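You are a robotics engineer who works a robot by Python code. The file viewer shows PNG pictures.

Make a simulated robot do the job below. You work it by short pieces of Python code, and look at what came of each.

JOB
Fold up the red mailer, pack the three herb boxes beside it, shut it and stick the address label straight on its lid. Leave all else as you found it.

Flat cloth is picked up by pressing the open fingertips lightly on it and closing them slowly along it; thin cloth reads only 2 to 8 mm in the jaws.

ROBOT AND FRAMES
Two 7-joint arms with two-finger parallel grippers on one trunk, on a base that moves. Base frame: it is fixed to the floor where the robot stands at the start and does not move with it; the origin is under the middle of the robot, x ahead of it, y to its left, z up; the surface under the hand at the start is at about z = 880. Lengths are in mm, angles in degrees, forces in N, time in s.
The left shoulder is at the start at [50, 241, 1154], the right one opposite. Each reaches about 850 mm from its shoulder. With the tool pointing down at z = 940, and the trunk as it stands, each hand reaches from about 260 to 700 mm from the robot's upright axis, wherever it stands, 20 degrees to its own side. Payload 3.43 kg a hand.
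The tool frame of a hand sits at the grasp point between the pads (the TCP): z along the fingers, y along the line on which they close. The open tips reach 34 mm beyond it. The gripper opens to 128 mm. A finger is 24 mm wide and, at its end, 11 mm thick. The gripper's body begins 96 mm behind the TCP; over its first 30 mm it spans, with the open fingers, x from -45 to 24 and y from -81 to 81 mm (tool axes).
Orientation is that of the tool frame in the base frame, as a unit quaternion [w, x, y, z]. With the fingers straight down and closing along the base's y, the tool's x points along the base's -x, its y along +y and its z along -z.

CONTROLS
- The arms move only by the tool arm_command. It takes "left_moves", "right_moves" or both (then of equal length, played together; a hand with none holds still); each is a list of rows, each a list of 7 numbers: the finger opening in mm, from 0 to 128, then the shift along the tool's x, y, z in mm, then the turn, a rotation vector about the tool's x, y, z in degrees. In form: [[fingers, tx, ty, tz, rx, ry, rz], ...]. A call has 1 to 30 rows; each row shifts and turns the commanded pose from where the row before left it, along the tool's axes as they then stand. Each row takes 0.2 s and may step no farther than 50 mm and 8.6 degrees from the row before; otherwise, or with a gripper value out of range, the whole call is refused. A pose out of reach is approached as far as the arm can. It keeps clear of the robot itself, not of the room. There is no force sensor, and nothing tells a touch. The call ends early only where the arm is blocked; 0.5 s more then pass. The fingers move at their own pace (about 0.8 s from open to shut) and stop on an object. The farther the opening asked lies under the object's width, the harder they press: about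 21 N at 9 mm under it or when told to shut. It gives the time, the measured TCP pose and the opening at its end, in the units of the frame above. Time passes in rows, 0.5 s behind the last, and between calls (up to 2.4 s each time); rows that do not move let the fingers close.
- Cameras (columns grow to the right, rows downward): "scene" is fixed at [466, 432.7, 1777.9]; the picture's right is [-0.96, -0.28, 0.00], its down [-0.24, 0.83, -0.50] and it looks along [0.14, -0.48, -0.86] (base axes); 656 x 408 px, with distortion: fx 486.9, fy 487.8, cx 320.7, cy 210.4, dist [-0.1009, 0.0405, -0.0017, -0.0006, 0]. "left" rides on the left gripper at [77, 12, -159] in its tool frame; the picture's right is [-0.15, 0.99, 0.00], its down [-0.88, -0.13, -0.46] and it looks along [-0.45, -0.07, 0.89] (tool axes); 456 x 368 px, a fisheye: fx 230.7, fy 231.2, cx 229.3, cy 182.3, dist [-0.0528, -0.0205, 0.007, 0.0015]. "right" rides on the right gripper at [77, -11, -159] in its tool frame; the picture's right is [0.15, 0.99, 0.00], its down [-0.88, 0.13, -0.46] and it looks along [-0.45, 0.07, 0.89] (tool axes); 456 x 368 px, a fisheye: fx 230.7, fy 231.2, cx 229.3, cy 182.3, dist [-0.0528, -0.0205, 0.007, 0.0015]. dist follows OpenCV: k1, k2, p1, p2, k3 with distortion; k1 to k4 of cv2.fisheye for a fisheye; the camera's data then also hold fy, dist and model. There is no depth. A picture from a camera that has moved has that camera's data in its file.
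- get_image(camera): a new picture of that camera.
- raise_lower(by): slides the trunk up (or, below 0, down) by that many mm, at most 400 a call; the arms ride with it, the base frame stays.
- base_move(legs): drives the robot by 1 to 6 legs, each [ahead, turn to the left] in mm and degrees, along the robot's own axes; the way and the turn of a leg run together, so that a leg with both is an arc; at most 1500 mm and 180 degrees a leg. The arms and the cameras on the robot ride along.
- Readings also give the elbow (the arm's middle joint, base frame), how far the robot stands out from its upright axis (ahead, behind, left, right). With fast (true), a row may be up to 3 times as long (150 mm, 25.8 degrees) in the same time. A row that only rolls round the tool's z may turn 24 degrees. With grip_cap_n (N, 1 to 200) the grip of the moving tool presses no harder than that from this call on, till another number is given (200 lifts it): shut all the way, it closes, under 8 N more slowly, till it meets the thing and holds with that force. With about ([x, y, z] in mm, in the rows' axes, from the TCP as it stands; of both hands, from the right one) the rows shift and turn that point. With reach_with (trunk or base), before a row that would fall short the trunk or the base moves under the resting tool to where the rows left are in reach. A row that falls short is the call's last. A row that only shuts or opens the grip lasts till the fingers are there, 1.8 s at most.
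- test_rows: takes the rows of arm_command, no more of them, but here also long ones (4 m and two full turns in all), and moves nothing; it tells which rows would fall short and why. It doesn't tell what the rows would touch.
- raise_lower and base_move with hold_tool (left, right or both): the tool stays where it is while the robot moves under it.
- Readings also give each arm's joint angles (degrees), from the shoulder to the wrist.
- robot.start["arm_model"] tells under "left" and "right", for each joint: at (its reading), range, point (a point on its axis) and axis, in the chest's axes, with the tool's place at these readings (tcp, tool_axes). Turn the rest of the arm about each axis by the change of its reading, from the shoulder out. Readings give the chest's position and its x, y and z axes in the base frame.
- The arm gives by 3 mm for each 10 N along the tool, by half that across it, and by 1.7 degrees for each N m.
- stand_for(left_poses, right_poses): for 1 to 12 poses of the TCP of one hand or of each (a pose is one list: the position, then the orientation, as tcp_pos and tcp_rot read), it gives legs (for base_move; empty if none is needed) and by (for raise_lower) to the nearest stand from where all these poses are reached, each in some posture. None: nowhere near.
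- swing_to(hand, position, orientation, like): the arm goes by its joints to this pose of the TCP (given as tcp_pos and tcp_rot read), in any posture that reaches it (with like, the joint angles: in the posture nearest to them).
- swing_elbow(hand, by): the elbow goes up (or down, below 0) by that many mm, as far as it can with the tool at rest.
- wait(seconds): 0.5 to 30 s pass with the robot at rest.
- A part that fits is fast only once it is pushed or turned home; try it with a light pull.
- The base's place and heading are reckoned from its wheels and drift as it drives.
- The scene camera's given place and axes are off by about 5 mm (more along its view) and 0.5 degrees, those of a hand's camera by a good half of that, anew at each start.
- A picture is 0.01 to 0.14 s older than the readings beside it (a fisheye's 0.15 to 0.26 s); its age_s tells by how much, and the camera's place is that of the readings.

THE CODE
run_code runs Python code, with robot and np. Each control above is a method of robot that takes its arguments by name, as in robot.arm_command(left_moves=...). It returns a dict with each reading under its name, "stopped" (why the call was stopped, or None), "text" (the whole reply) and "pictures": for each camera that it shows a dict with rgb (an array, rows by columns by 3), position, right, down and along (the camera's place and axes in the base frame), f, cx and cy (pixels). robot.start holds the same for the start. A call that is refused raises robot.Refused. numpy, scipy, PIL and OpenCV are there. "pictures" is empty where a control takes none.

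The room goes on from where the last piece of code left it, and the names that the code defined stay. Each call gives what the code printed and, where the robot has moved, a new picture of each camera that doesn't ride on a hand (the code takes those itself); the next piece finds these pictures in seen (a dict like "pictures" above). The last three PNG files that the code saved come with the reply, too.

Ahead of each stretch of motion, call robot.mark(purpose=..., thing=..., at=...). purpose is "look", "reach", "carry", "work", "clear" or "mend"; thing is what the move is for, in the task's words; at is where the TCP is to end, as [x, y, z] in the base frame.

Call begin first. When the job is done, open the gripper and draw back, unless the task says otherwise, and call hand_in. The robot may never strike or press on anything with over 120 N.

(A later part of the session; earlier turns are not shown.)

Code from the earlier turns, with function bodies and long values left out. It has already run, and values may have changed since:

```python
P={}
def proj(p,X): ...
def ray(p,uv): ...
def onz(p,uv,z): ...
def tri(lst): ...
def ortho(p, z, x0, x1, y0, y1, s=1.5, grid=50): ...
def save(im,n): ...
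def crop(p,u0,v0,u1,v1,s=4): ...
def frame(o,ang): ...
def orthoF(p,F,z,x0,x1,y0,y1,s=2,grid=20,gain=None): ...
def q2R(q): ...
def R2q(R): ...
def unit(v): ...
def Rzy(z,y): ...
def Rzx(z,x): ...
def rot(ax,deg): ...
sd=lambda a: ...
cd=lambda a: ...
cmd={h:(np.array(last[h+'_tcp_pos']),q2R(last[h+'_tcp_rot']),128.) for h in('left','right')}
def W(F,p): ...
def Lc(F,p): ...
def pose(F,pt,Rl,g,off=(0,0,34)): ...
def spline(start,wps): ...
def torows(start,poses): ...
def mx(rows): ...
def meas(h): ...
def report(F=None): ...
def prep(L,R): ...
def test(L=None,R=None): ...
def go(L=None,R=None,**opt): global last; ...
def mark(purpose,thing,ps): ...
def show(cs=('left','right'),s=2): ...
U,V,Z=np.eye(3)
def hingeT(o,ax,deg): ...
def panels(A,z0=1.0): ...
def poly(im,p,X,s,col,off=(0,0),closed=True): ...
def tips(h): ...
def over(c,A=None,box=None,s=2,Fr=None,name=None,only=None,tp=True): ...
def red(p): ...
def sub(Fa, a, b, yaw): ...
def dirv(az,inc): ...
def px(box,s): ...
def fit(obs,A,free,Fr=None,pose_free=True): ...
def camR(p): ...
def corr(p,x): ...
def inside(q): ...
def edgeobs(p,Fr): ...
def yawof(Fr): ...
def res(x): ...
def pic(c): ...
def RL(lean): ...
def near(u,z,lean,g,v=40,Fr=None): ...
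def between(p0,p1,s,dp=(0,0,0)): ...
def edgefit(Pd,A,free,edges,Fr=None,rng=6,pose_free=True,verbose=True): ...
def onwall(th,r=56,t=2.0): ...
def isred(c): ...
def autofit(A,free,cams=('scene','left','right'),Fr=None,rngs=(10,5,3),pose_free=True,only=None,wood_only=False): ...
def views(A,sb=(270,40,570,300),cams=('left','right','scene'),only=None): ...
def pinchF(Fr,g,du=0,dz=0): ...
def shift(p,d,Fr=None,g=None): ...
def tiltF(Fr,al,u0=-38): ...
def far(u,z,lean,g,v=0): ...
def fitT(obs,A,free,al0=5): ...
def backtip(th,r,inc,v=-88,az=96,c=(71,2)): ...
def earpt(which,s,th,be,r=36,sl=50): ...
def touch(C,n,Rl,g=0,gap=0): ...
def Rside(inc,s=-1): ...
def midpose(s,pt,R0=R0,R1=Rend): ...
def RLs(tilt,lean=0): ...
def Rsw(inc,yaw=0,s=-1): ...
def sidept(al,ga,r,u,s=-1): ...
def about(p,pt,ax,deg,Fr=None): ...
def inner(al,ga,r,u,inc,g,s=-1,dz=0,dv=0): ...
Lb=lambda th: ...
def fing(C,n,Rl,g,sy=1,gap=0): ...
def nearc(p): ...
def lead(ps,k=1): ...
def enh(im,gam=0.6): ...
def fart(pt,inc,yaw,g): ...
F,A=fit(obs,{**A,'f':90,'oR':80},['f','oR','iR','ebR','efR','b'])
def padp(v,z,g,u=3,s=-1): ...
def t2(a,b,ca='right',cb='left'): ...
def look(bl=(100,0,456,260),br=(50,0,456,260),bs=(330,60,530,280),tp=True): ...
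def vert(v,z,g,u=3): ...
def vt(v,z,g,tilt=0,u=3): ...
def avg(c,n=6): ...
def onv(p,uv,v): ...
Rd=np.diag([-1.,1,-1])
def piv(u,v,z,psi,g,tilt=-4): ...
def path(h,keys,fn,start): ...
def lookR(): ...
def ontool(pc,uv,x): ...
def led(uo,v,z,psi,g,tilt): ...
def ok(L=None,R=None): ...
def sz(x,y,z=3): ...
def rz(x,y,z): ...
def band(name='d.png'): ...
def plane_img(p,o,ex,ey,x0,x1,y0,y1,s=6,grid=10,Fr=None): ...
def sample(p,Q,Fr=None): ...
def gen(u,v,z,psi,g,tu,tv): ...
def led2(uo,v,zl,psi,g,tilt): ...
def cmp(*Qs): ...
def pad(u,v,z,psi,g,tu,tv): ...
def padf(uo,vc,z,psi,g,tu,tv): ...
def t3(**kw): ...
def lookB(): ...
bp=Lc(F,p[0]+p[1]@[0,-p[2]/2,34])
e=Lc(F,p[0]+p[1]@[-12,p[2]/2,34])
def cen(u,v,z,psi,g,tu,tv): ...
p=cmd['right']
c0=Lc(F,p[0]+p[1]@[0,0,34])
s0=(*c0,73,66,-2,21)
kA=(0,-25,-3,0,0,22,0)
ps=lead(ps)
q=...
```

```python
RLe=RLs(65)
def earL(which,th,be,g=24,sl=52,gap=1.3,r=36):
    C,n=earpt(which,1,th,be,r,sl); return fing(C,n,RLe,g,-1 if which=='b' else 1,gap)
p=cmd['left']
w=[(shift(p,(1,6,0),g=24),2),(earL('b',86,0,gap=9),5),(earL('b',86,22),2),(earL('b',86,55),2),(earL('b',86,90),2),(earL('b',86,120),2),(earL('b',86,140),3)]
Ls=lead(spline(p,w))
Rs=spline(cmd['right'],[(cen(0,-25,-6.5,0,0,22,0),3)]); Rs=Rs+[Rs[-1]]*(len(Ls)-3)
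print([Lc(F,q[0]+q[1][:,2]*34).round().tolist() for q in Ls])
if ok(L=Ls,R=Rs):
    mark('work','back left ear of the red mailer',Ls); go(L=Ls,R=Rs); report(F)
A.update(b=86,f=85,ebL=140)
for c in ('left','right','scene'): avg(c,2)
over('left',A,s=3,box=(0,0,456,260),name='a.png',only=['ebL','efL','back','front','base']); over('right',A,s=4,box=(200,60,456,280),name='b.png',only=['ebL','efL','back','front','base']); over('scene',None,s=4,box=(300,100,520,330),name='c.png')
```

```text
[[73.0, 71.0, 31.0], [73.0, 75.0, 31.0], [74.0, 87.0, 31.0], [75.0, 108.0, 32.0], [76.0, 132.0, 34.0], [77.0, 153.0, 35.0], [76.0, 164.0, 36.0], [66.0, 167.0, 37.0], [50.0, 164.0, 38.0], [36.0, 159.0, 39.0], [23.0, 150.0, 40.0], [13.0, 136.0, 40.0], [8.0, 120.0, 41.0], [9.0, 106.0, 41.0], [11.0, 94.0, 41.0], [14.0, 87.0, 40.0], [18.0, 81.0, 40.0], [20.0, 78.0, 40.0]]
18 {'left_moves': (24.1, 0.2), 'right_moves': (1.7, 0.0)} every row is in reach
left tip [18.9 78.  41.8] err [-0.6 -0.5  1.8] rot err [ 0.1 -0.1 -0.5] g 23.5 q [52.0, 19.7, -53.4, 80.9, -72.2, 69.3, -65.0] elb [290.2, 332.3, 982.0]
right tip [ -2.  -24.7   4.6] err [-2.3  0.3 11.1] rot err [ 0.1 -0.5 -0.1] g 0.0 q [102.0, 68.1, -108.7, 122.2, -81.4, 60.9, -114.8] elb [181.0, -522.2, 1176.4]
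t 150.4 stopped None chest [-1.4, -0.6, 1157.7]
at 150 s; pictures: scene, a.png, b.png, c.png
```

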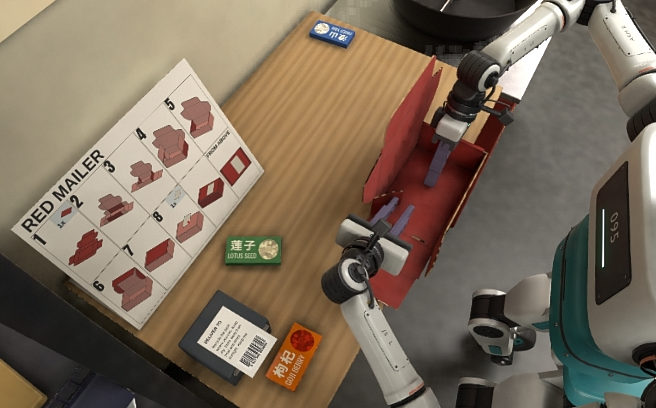

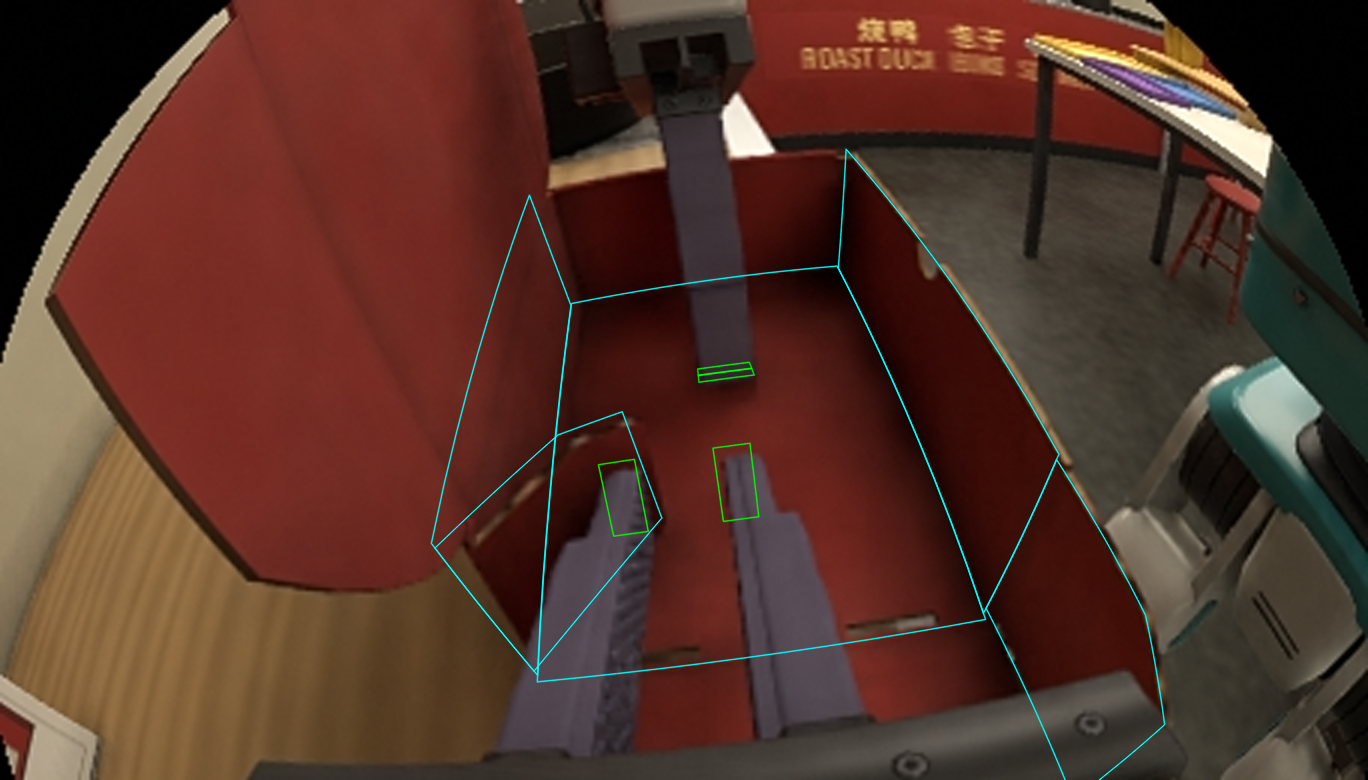

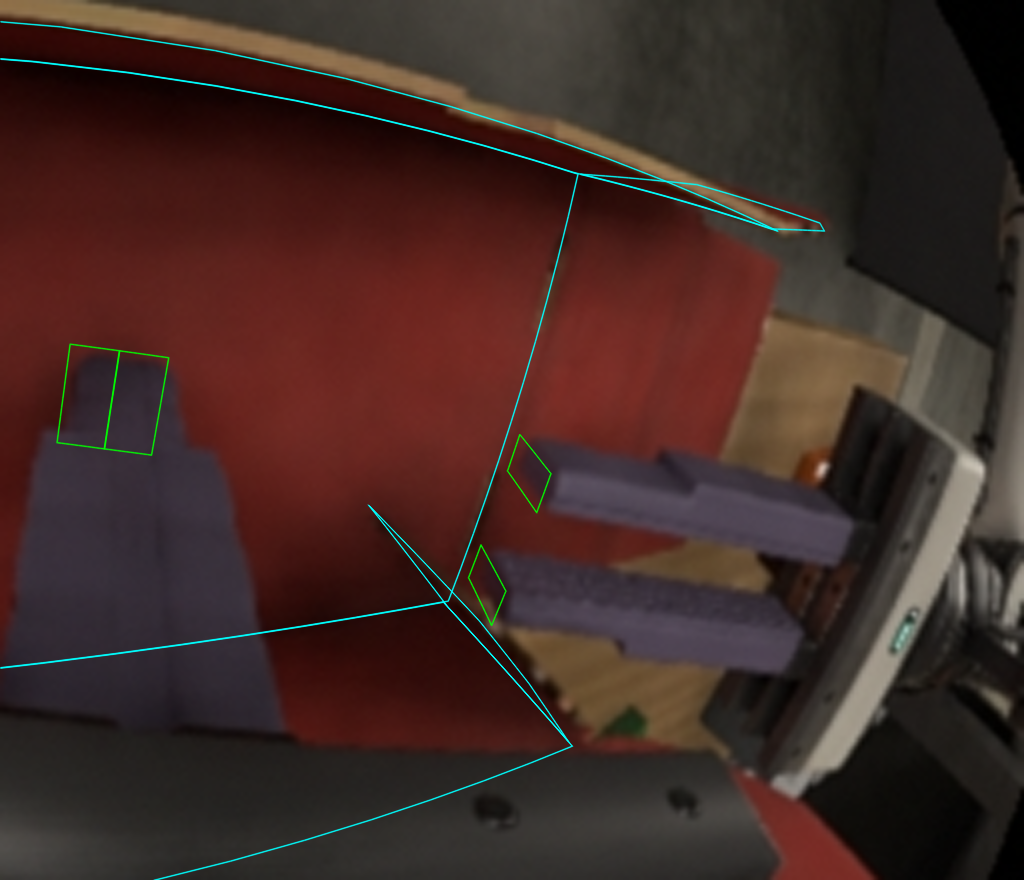

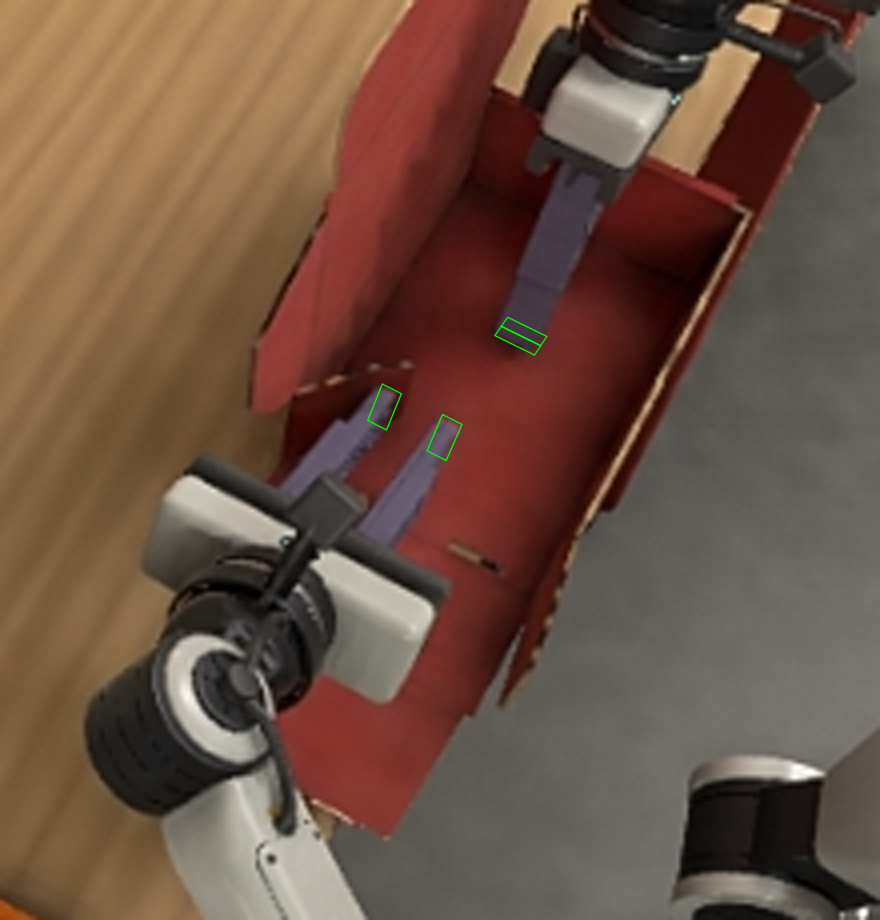

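```python
Ls=spline(cmd['left'],[(earL('b',89,147),2)])
mark('work','back left ear of the red mailer',Ls); go(L=Ls); report(F)
def fitear(which='ebL',cams=('left',)):
    for c in ('left','right','scene'): avg(c,2)
    over('left',A,s=5,box=(120,90,380,260),name='a.png',only=['ebL','efL','back','front','base']); over('scene',A,s=7,box=(340,160,470,290),name='c.png',only=['ebL','efL','back','front','base'])
A.update(b=89,ebL=147); fitear()
```

```text
left tip [21.9 73.9 38.5] err [-0.2 -0.   0.5] rot err [-0.  -0.2 -0.1] g 23.4 q [52.1, 19.0, -53.7, 80.1, -72.5, 68.9, -65.2] elb [292.9, 330.8, 983.2]
right tip [ -2.  -24.7   4.6] err [-2.3  0.3 11.1] rot err [ 0.1 -0.5 -0.1] g 0.0 q [102.0, 68.1, -108.7, 122.2, -81.4, 60.9, -114.8] elb [181.0, -522.2, 1176.4]
t 151.1 stopped None chest [-1.4, -0.5, 1157.7]
at 151 s; pictures: scene, a.png, c.png
```

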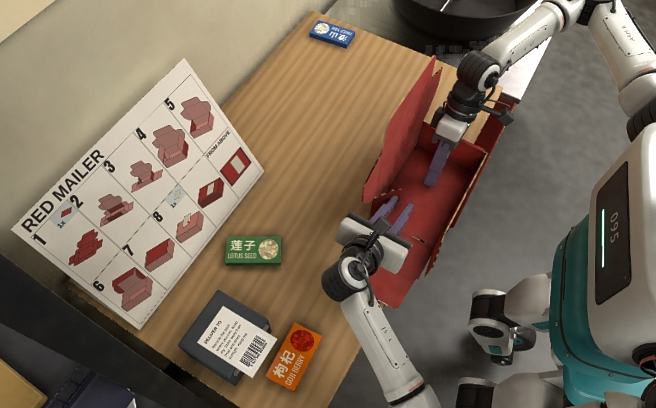

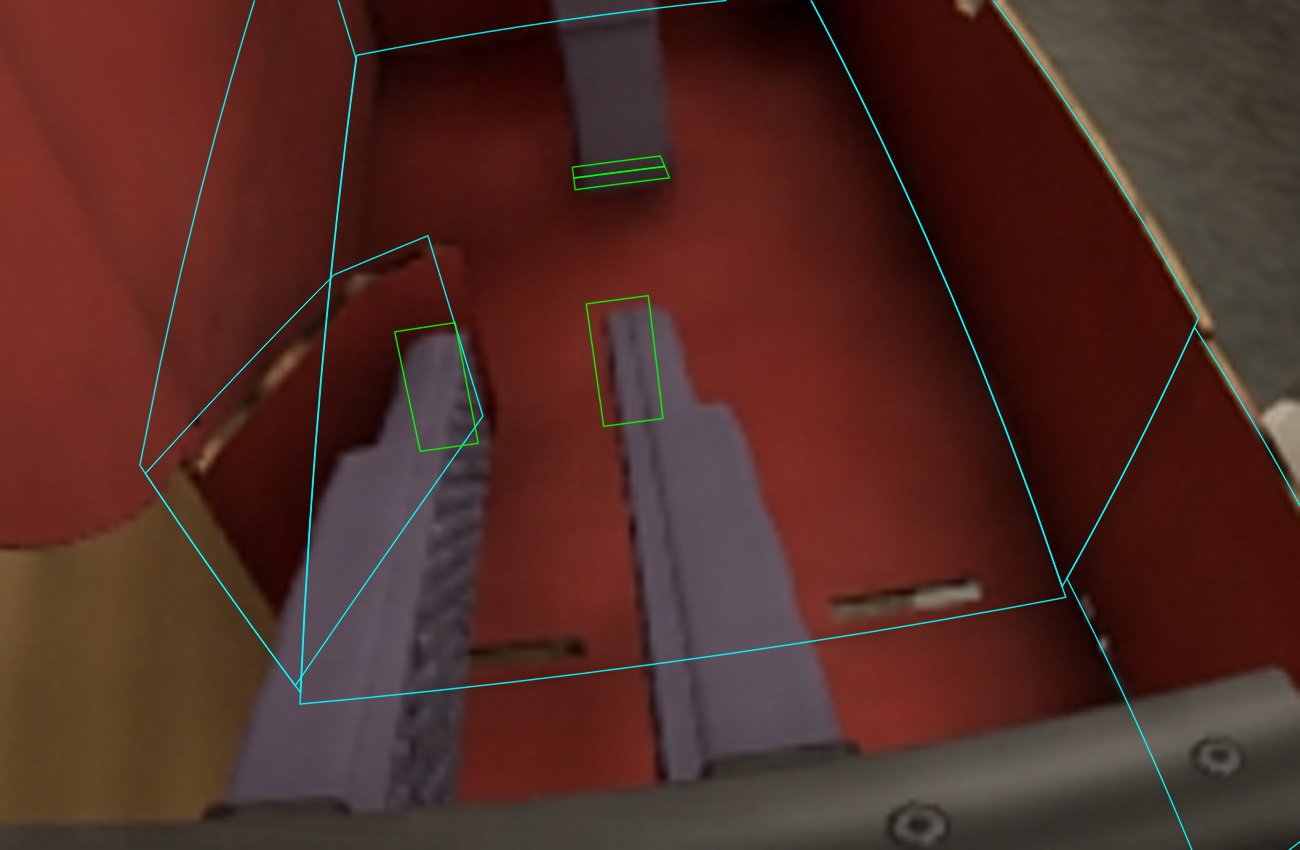

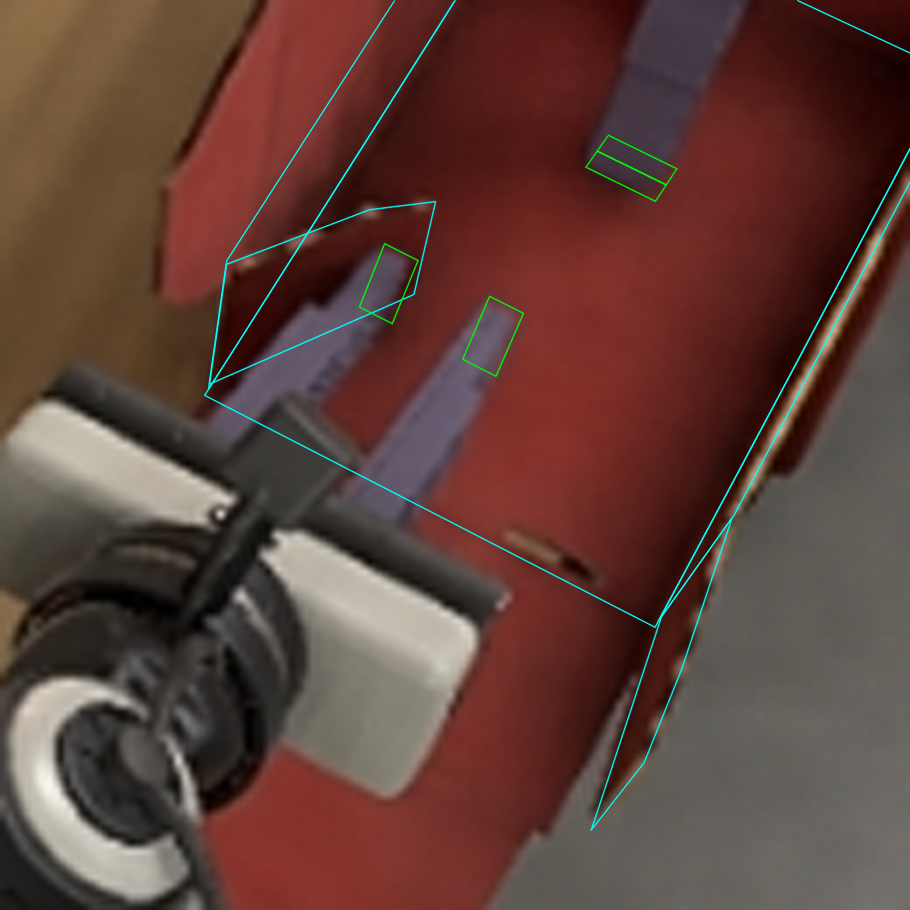

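```python
Ls=spline(cmd['left'],[(earL('b',89,158),3)])
mark('work','back left ear of the red mailer',Ls); go(L=Ls); report(F)
A.update(b=89,ebL=158); fitear()
```

```text
left tip [31.  67.2 39.1] err [ 0.8 -0.4  1.4] rot err [ 0.  -0.1 -0.4] g 23.4 q [53.1, 17.0, -54.0, 77.3, -72.6, 69.1, -65.9] elb [294.7, 317.9, 987.8]
right tip [ -2.  -24.6   4.6] err [-2.3  0.4 11.1] rot err [ 0.1 -0.5 -0.1] g 0.0 q [102.0, 68.1, -108.7, 122.2, -81.4, 60.9, -114.8] elb [181.0, -522.2, 1176.4]
t 152.0 stopped None chest [-1.3, -0.5, 1157.7]
at 152 s; pictures: scene, a.png, c.png
```

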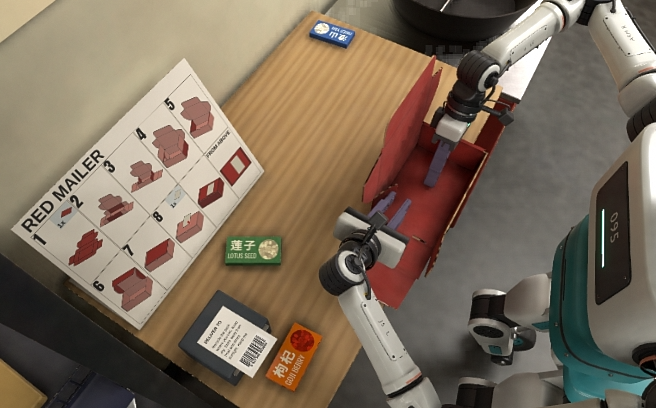

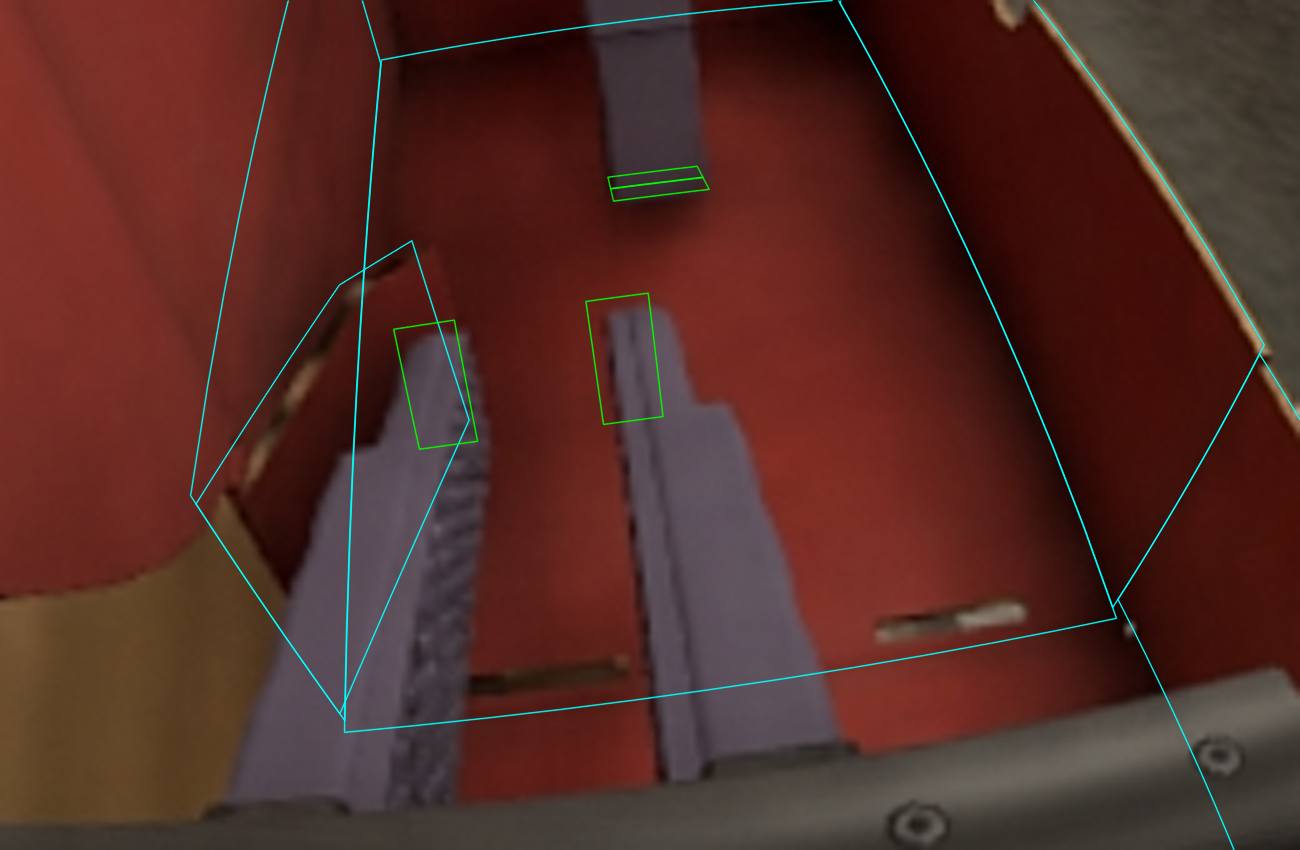

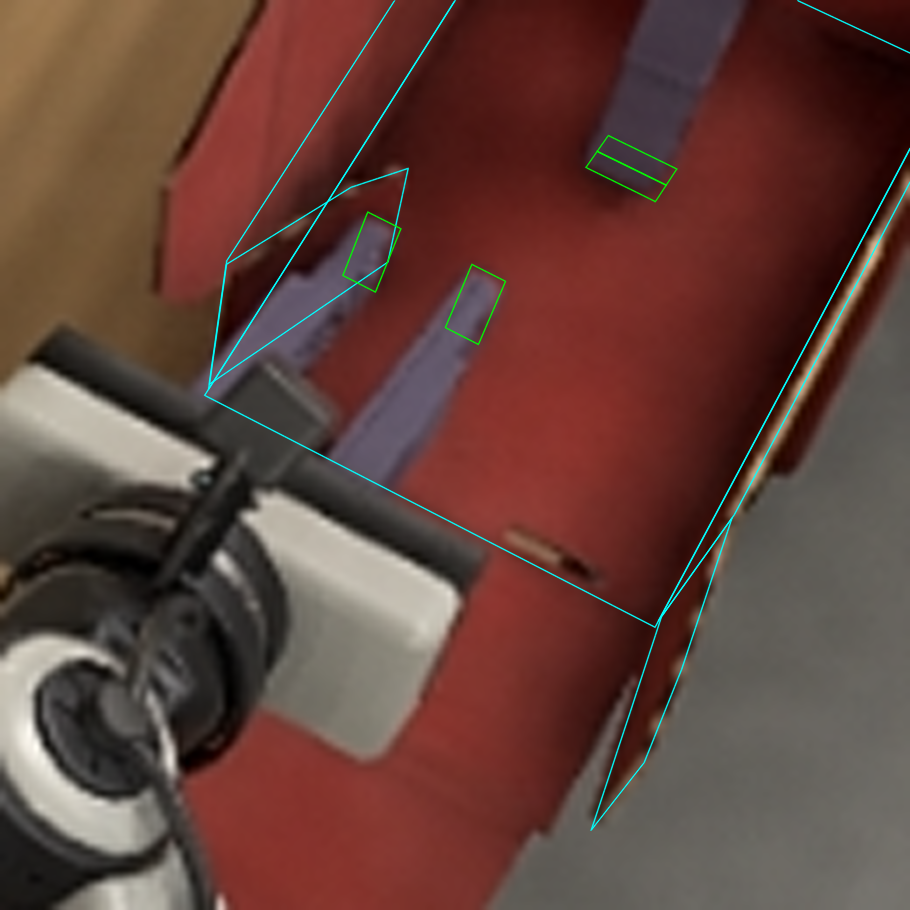

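```python
def Lc3(u,v,z,g=24,Rl=None): return pose(F,[u,v,z],RLe if Rl is None else Rl,g)
pre=earL('f',85,-9,gap=8,sl=84)
print(Lc(F,pre[0]+pre[1][:,2]*34))
w=[(earL('b',89,163),2),(Lc3(14,112,40),3),(Lc3(-15,172,40),3),(Lc3(-55,198,38),2),(pre,3)]
Ls=spline(cmd['left'],w)
print([Lc(F,q[0]+q[1][:,2]*34).round().tolist() for q in Ls])
if ok(L=Ls):
    mark('reach','front left ear of the red mailer',Ls); go(L=Ls); report(F)
A.update(b=89,ebL=88)
for c in ('left','right','scene'): avg(c,2)
over('left',A,s=3,box=(0,0,456,260),name='a.png',only=['ebL','efL','back','front','base']); over('right',A,s=4,box=(200,60,456,280),name='b.png',only=['ebL','efL','back','front','base']); over('scene',A,s=7,box=(340,160,470,300),name='c.png',only=['ebL','efL','back','front','base'])
```

```text
[-87.9 193.2  34.8]
[[33.0, 66.0, 38.0], [35.0, 65.0, 38.0], [31.0, 74.0, 38.0], [23.0, 92.0, 39.0], [14.0, 112.0, 40.0], [6.0, 132.0, 40.0], [-4.0, 153.0, 40.0], [-15.0, 172.0, 40.0], [-35.0, 189.0, 39.0], [-55.0, 198.0, 38.0], [-69.0, 196.0, 37.0], [-82.0, 194.0, 35.0], [-88.0, 193.0, 35.0]]
13 {'left_moves': (26.3, 0.0)} every row is in reach
left tip [-87.3 193.5  34.7] err [ 0.6  0.2 -0.1] rot err [ 0.1 -0.1 -0.3] g 23.5 q [36.9, 44.6, -42.9, 103.4, -64.2, 72.5, -68.7] elb [199.8, 449.2, 980.6]
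right tip [ -2.  -24.5   4.6] err [-2.2  0.4 11.1] rot err [ 0.1 -0.4 -0.1] g 0.0 q [101.9, 68.1, -108.7, 122.2, -81.5, 60.7, -114.8] elb [182.4, -522.1, 1180.9]
t 155.0 stopped None chest [-1.6, 0.3, 1159.9]
at 155 s; pictures: scene, a.png, b.png, c.png
```

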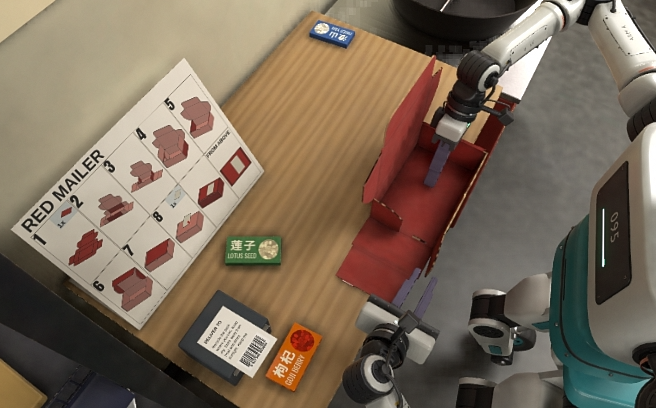

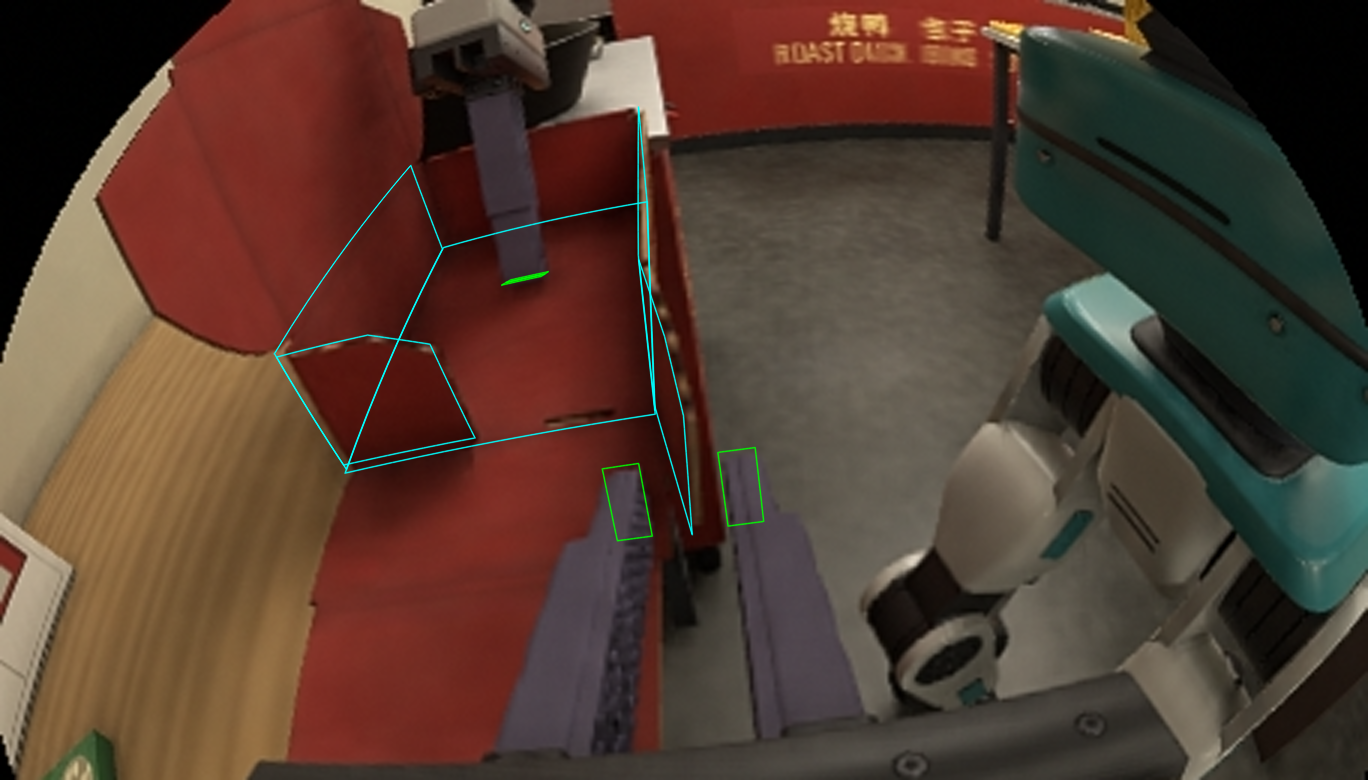

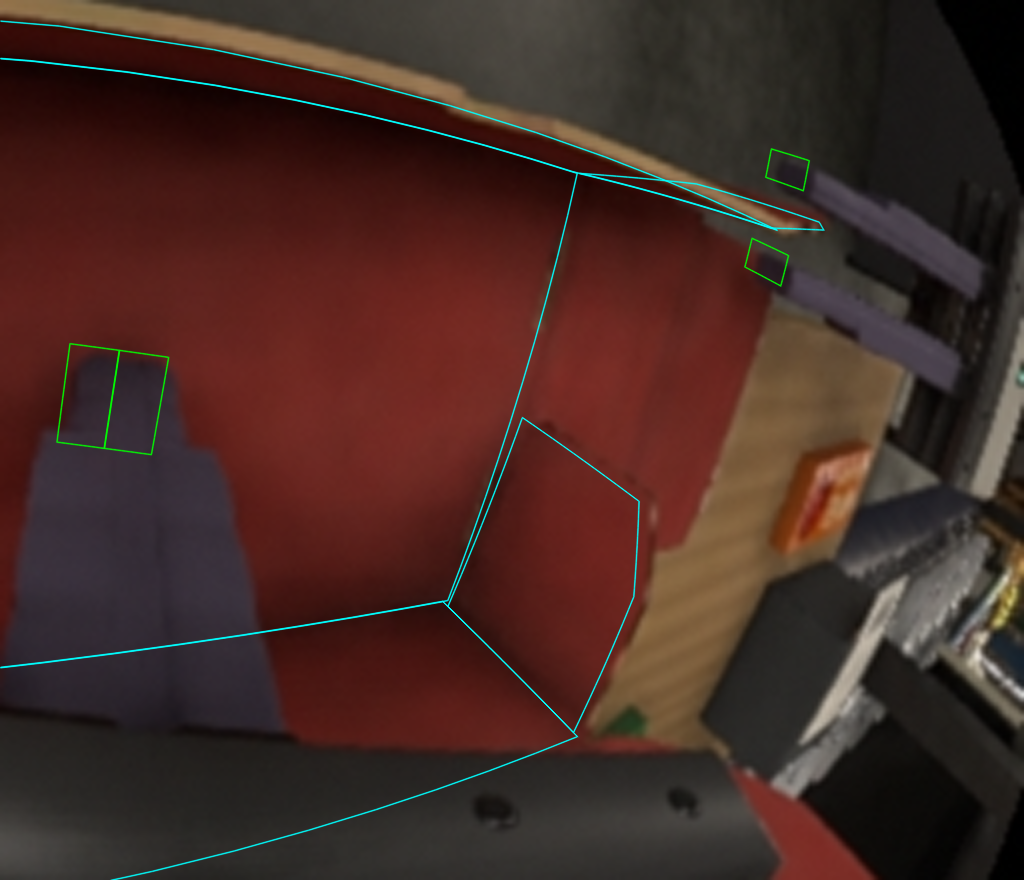

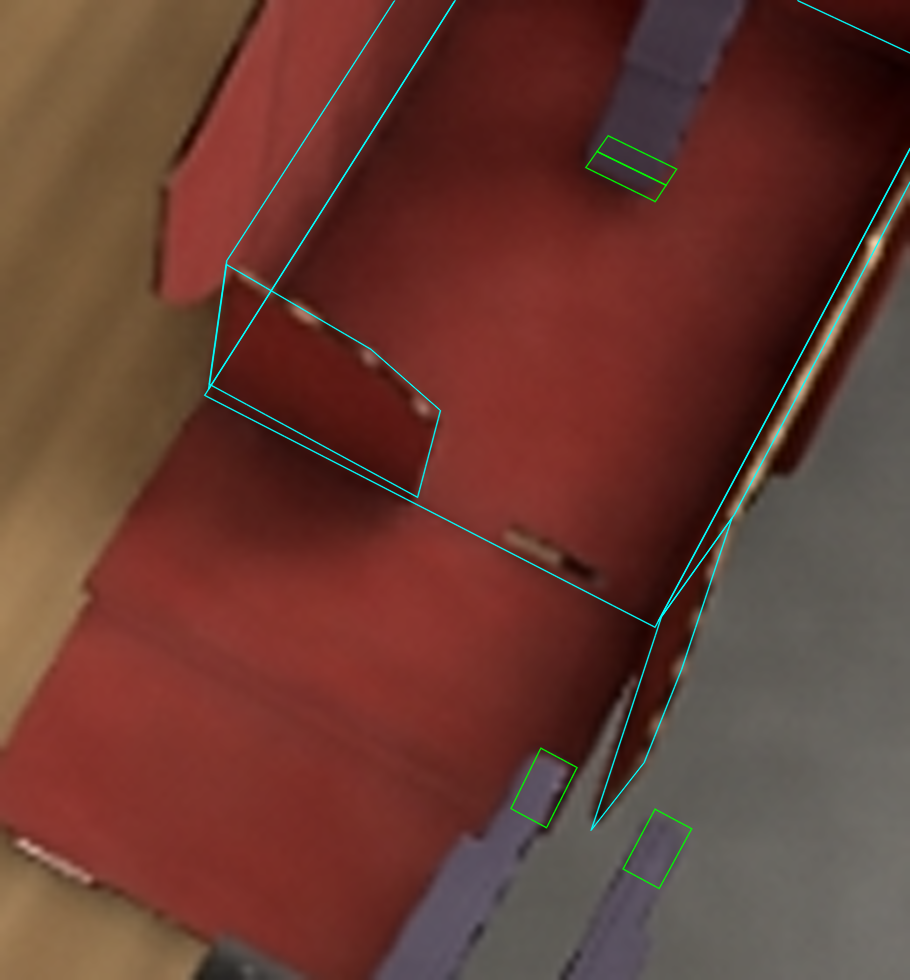

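```python
def earC(th,be,sl=50,gap=1.3):
    C,n=earpt('f',1,th,be,36,sl); return touch(C,n,RLe,0,gap)
w=[(earC(85,-9,78,7),2),(earC(85,-7,54,3),2),(earC(86,22),2),(earC(87,55),2),(earC(87,90),2),(earC(87,125),2),(earC(86,150),2),(earC(86,165),3)]
Ls=lead(spline(cmd['left'],w),2)
print([Lc(F,q[0]+q[1][:,2]*34).round().tolist() for q in Ls])
if ok(L=Ls):
    mark('work','front left ear of the red mailer',Ls); go(L=Ls); report(F)
A.update(efL=165,f=86); fitear()
```

```text
[[-98.0, 190.0, 35.0], [-108.0, 187.0, 35.0], [-105.0, 176.0, 35.0], [-99.0, 164.0, 35.0], [-88.0, 164.0, 36.0], [-72.0, 164.0, 38.0], [-56.0, 160.0, 38.0], [-43.0, 151.0, 39.0], [-34.0, 136.0, 40.0], [-27.0, 120.0, 40.0], [-26.0, 106.0, 40.0], [-29.0, 94.0, 40.0], [-35.0, 83.0, 40.0], [-41.0, 76.0, 40.0], [-46.0, 72.0, 40.0], [-51.0, 69.0, 39.0], [-52.0, 68.0, 39.0]]
17 {'left_moves': (18.0, 0.0)} every row is in reach
left tip [-50.7  67.3  39. ] err [ 1.7 -0.2  0.1] rot err [ 0.1 -0.1 -0.1] g 0.0 q [44.1, 27.2, -53.1, 100.5, -77.3, 63.8, -55.9] elb [255.1, 368.4, 961.6]
right tip [ -1.9 -24.3   4.6] err [-2.1  0.7 11.1] rot err [ 0.2 -0.5 -0.1] g 0.0 q [101.9, 68.1, -108.7, 122.2, -81.5, 60.7, -114.8] elb [182.4, -522.1, 1180.9]
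t 158.6 stopped None chest [-1.6, 0.3, 1159.9]
at 159 s; pictures: scene, a.png, c.png
```

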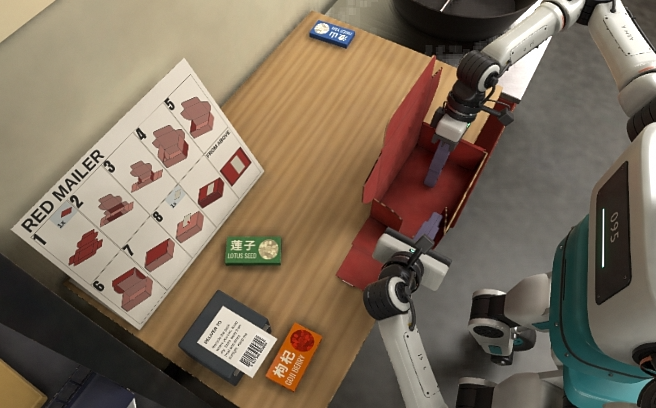

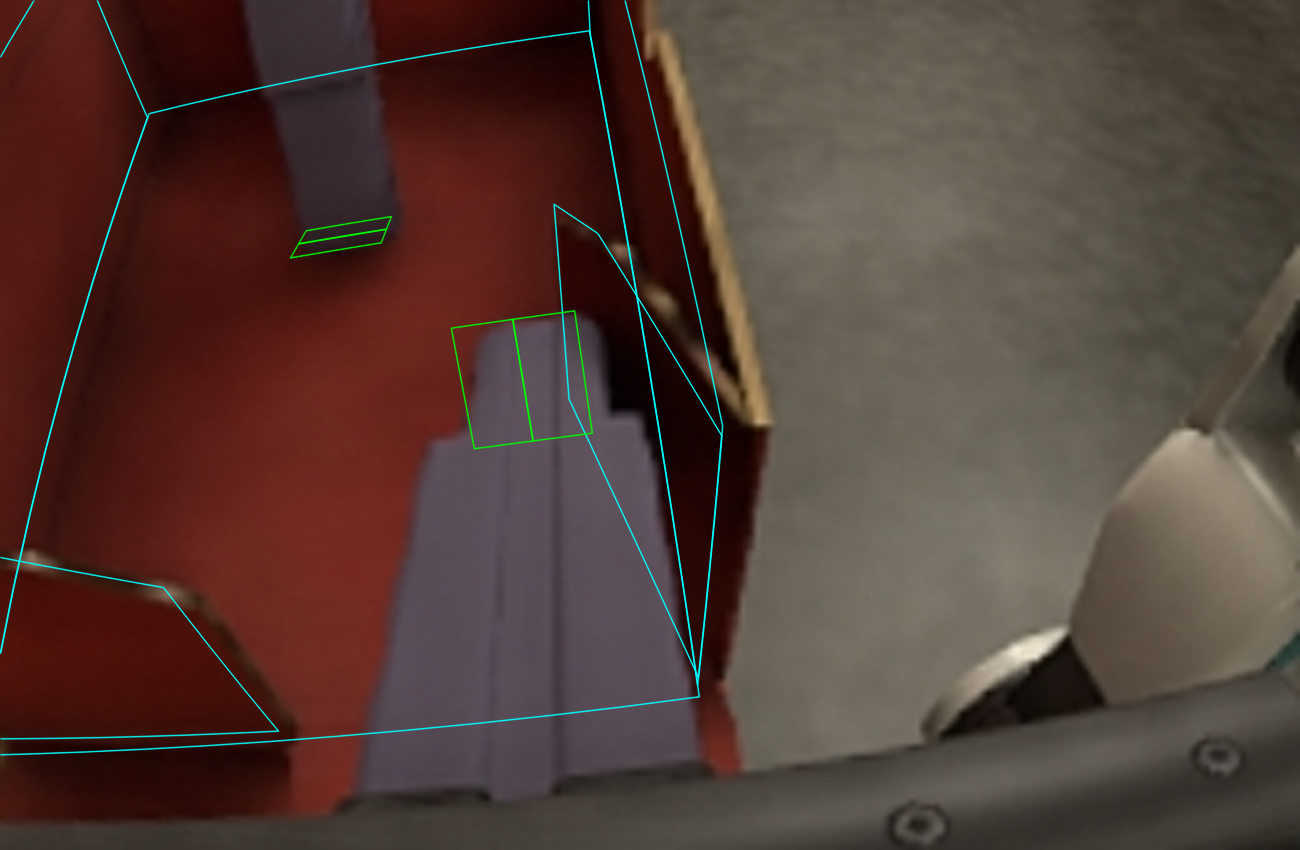

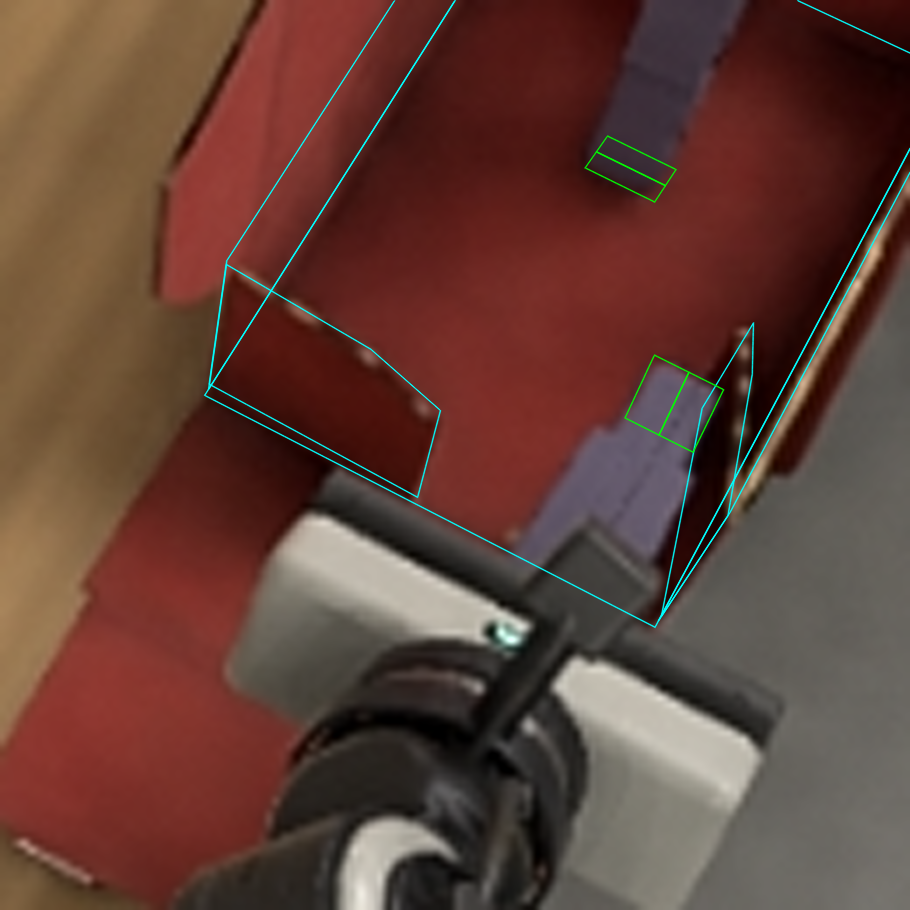

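```python
def up(u,v,z,inc,yaw,g):
    "centre of the upper (-y) fingertip"
    return pose(F,[u,v,z],Rsw(inc,yaw,1),g,(0,-(g/2+5.5),34))
k_pre=(-72,298,8,40,20,16); pre=up(*k_pre); p=cmd['left']
def mid(s,pt,g):
    q=between(p,pre,s); return pose(F,pt,F[1].T@q[1],g)
w=[(earC(86,168),1),(mid(.06,[-44,100,41],0),3),(mid(.3,[-48,175,46],0),3),(mid(.66,[-62,258,40],8),4),(pre,5)]
Ls=spline(p,w)
print([Lc(F,q[0]+q[1][:,2]*34).round().tolist() for q in Ls])
if ok(L=Ls):
    mark('reach','left side wall of the red mailer',Ls); go(L=Ls); report(F)
A.update(efL=87,f=85)
for c in ('left','right','scene'): avg(c,2)
over('left',A,s=3,box=(0,0,456,300),name='a.png'); over('right',A,s=4,box=(200,60,456,280),name='b.png',only=['ebL','efL','back','front','base','oL','iL']); over('scene',A,s=5,box=(310,160,490,360),name='c.png',only=['ebL','efL','back','front','base','oL','iL'])
```

```text
[[-55.0, 66.0, 39.0], [-52.0, 72.0, 39.0], [-48.0, 85.0, 40.0], [-44.0, 100.0, 41.0], [-44.0, 121.0, 43.0], [-45.0, 149.0, 45.0], [-48.0, 175.0, 46.0], [-52.0, 198.0, 45.0], [-56.0, 221.0, 43.0], [-59.0, 242.0, 42.0], [-62.0, 258.0, 40.0], [-65.0, 272.0, 34.0], [-68.0, 285.0, 24.0], [-72.0, 296.0, 12.0], [-74.0, 303.0, 2.0], [-75.0, 306.0, -2.0]]
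16 {'left_moves': (27.4, 7.7)} every row is in reach
left tip [-73.6 306.   -2.3] err [ 1.4 -0.  -0. ] rot err [-0.2 -0.2 -0.1] g 18.0 q [26.9, 59.0, -32.1, 111.2, -76.6, 66.7, -145.5] elb [139.3, 502.4, 1018.2]
right tip [ -1.8 -24.1   4.6] err [-2.1  0.8 11.1] rot err [ 0.2 -0.5 -0.1] g 0.0 q [101.9, 68.1, -108.7, 122.2, -81.5, 60.7, -114.8] elb [182.4, -522.1, 1180.9]
t 162.4 stopped None chest [-1.6, 0.3, 1159.9]
at 162 s; pictures: scene, a.png, b.png, c.png
```

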